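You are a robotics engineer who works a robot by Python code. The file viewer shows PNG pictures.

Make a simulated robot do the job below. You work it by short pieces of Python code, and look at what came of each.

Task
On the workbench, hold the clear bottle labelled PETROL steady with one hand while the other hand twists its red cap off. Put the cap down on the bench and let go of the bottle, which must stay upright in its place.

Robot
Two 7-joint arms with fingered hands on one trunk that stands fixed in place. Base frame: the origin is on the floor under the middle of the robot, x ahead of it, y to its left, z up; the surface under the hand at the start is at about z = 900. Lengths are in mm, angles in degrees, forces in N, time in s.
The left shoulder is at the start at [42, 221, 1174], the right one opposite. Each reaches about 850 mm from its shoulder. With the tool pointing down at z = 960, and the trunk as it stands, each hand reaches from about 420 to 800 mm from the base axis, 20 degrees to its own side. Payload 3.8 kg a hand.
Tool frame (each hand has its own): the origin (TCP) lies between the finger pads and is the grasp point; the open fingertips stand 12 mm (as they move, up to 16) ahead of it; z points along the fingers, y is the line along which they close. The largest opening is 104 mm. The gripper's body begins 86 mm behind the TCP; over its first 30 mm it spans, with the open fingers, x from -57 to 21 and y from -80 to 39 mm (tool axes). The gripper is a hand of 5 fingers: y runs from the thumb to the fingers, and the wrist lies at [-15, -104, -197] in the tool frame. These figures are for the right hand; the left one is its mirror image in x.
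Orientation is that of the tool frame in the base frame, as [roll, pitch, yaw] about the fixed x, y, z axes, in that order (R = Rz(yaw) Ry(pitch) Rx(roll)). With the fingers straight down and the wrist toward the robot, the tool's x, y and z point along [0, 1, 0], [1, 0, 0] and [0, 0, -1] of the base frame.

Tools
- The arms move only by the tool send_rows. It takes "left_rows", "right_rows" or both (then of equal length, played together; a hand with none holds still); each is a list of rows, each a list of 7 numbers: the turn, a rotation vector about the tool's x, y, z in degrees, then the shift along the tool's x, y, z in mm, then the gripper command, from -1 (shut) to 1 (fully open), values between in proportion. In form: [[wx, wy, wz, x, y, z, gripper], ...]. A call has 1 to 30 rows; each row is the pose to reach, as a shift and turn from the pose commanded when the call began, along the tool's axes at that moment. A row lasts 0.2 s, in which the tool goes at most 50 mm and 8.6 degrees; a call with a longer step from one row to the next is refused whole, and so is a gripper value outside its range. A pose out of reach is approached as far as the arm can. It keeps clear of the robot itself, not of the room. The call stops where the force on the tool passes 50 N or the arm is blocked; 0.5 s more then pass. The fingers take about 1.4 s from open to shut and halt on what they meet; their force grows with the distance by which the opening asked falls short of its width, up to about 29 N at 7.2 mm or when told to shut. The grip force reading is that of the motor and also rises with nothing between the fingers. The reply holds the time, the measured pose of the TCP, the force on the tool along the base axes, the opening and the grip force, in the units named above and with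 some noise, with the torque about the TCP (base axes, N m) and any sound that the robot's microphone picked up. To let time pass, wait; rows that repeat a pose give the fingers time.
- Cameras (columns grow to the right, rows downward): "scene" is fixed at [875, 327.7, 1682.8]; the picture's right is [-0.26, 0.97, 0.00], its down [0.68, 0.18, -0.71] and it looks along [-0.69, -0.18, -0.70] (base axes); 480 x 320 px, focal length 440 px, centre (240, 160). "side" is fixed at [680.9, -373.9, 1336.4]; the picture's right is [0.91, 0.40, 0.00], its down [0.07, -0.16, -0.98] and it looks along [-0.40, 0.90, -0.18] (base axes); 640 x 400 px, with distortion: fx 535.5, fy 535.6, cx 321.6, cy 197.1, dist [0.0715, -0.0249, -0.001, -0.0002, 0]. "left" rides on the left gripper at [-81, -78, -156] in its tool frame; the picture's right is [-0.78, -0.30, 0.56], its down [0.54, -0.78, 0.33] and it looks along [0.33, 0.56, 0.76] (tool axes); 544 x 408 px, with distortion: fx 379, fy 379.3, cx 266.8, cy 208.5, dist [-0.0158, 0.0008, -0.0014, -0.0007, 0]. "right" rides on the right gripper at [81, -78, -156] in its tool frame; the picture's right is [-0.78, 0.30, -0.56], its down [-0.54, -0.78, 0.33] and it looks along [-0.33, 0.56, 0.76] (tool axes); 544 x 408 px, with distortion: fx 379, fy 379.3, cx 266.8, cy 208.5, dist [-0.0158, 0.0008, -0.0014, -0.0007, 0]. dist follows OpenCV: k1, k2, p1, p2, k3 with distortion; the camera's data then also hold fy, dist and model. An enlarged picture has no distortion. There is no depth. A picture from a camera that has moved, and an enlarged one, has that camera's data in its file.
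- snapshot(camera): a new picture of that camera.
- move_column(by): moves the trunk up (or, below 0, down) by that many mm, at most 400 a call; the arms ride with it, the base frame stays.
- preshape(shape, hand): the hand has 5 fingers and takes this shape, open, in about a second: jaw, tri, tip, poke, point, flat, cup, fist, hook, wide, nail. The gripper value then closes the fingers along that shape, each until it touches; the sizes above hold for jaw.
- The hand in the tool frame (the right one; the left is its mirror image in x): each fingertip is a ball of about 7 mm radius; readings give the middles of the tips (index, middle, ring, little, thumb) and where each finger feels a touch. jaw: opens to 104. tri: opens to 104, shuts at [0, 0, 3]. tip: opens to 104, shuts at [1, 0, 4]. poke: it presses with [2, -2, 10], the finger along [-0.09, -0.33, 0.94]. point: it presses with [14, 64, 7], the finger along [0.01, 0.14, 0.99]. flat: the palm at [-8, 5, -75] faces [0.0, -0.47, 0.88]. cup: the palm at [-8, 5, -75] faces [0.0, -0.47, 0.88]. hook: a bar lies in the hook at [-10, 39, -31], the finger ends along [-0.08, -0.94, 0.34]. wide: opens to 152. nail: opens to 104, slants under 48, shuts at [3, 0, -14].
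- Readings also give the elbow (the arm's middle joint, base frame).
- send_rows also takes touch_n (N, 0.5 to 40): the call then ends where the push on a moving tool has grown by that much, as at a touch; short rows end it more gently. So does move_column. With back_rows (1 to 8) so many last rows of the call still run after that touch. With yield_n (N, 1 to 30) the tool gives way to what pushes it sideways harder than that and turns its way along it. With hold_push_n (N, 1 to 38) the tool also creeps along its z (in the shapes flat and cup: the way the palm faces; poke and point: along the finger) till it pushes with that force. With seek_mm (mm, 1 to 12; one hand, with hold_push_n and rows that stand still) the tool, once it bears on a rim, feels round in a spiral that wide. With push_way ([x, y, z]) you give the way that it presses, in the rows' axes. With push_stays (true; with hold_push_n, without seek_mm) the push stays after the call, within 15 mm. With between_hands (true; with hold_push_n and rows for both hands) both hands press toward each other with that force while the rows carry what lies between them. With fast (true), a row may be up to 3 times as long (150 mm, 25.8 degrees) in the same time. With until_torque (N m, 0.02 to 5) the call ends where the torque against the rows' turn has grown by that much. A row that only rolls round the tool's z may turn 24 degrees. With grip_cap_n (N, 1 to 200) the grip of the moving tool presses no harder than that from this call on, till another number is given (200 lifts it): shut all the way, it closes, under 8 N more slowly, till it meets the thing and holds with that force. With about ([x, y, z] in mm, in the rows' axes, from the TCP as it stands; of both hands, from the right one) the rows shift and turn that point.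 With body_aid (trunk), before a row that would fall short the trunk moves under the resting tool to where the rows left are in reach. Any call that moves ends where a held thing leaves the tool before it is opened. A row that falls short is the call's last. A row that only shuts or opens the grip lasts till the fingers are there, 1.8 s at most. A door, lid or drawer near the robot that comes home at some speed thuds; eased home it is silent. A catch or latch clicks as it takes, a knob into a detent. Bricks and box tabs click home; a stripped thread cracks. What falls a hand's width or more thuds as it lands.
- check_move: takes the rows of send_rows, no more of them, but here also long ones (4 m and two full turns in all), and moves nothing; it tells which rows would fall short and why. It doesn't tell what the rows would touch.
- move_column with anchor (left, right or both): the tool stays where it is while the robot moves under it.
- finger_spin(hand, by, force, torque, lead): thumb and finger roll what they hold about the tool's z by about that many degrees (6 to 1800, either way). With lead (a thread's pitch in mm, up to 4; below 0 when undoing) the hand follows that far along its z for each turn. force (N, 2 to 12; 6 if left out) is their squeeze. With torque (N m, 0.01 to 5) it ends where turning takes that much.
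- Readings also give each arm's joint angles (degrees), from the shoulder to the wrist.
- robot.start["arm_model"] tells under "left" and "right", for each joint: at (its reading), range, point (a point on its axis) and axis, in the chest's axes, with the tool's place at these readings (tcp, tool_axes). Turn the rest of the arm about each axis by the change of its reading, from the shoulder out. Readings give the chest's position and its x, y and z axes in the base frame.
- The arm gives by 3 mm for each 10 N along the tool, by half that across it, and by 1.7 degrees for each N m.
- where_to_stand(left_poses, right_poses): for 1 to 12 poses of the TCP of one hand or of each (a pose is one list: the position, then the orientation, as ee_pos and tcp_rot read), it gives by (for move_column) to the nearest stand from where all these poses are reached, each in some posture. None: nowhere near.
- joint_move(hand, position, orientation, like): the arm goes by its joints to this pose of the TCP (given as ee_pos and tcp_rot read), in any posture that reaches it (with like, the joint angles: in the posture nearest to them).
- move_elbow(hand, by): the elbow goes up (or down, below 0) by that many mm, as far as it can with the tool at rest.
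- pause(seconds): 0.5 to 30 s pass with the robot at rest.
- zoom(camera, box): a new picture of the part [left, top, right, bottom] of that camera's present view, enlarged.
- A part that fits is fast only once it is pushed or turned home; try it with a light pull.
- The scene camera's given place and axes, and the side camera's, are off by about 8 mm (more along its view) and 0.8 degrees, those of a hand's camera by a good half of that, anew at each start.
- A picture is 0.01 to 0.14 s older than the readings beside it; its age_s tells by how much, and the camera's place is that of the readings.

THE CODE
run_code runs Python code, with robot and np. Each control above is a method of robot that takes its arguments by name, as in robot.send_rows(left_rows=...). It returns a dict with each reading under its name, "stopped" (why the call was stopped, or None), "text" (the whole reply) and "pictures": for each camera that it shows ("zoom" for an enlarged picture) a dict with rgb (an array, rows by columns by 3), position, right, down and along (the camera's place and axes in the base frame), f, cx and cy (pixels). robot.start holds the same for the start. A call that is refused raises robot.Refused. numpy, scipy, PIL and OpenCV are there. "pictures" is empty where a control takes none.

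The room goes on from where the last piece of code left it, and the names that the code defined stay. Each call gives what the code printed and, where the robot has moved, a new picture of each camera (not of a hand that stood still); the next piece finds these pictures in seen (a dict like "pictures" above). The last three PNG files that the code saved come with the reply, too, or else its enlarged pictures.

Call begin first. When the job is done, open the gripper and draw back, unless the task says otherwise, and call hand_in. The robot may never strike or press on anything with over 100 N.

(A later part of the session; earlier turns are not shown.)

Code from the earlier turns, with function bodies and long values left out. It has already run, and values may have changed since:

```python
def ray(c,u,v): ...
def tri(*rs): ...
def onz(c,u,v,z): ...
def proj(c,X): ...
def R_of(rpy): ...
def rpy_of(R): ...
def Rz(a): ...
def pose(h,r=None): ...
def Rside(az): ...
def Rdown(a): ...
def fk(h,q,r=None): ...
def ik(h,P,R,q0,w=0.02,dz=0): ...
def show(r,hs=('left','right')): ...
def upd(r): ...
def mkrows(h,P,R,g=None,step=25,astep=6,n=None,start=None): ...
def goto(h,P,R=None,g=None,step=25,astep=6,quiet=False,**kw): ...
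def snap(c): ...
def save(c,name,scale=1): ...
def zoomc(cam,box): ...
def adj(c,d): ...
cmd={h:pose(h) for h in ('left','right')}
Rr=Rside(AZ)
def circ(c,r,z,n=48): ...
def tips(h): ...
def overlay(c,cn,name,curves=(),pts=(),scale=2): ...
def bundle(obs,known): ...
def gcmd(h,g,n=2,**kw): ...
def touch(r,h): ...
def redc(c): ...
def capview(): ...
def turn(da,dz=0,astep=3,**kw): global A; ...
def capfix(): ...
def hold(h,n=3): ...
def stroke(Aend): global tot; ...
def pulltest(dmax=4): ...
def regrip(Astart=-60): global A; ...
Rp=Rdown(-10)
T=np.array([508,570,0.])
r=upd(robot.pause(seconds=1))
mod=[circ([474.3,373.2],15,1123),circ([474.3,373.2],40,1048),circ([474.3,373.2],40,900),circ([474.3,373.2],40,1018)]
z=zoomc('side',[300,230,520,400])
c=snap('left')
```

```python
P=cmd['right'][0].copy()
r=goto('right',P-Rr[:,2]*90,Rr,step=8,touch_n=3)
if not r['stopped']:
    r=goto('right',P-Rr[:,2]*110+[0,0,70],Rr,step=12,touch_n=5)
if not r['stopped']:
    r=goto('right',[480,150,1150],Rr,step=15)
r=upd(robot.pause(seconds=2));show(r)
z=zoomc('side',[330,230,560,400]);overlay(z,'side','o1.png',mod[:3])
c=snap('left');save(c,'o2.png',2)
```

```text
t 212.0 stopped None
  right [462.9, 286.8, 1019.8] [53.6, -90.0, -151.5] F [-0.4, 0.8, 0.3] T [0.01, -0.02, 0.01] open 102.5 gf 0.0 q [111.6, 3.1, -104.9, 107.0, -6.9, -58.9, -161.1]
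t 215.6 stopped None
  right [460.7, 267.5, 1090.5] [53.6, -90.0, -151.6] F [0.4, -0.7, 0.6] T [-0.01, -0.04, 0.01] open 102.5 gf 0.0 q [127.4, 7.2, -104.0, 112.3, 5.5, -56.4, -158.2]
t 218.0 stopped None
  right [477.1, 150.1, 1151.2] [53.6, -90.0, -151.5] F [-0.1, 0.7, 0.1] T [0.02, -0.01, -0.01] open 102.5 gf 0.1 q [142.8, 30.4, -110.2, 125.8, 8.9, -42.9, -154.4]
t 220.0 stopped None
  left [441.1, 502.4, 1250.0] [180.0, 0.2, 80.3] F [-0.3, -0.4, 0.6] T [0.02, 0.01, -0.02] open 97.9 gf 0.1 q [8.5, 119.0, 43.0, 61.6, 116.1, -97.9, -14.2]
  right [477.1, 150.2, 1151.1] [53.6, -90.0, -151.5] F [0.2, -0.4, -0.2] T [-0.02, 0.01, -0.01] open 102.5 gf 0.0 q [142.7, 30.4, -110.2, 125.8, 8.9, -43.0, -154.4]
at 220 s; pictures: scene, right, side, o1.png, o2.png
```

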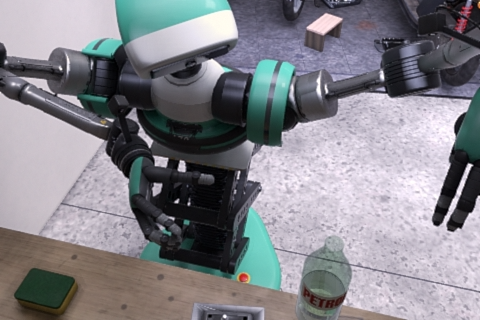

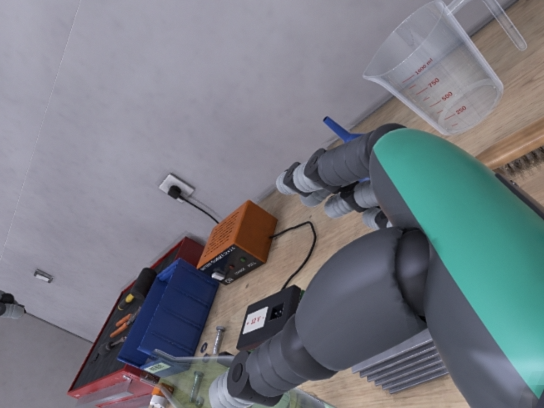

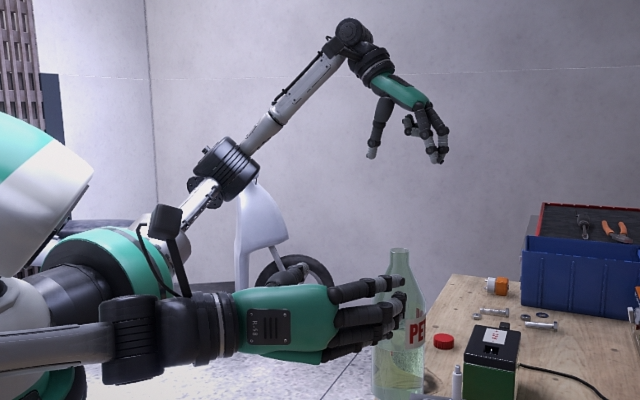

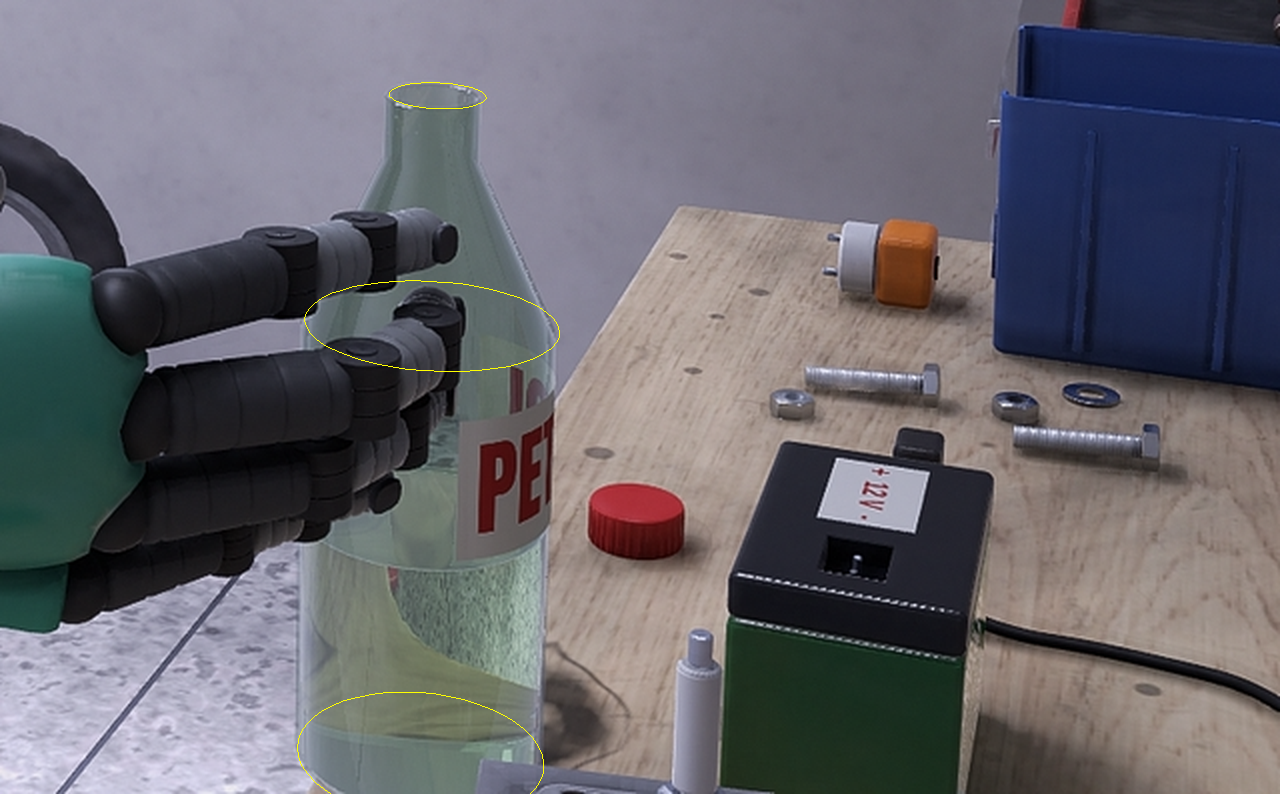

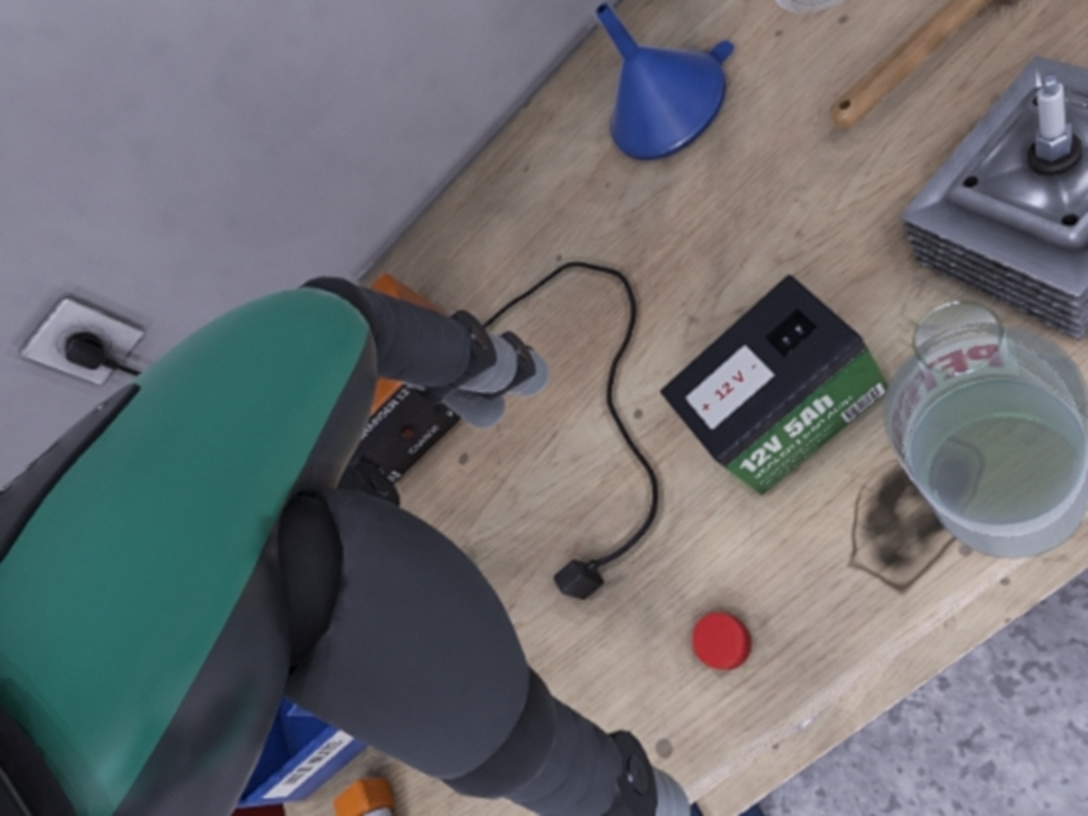

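Request:
hand_in()

```text
Handed in.
```

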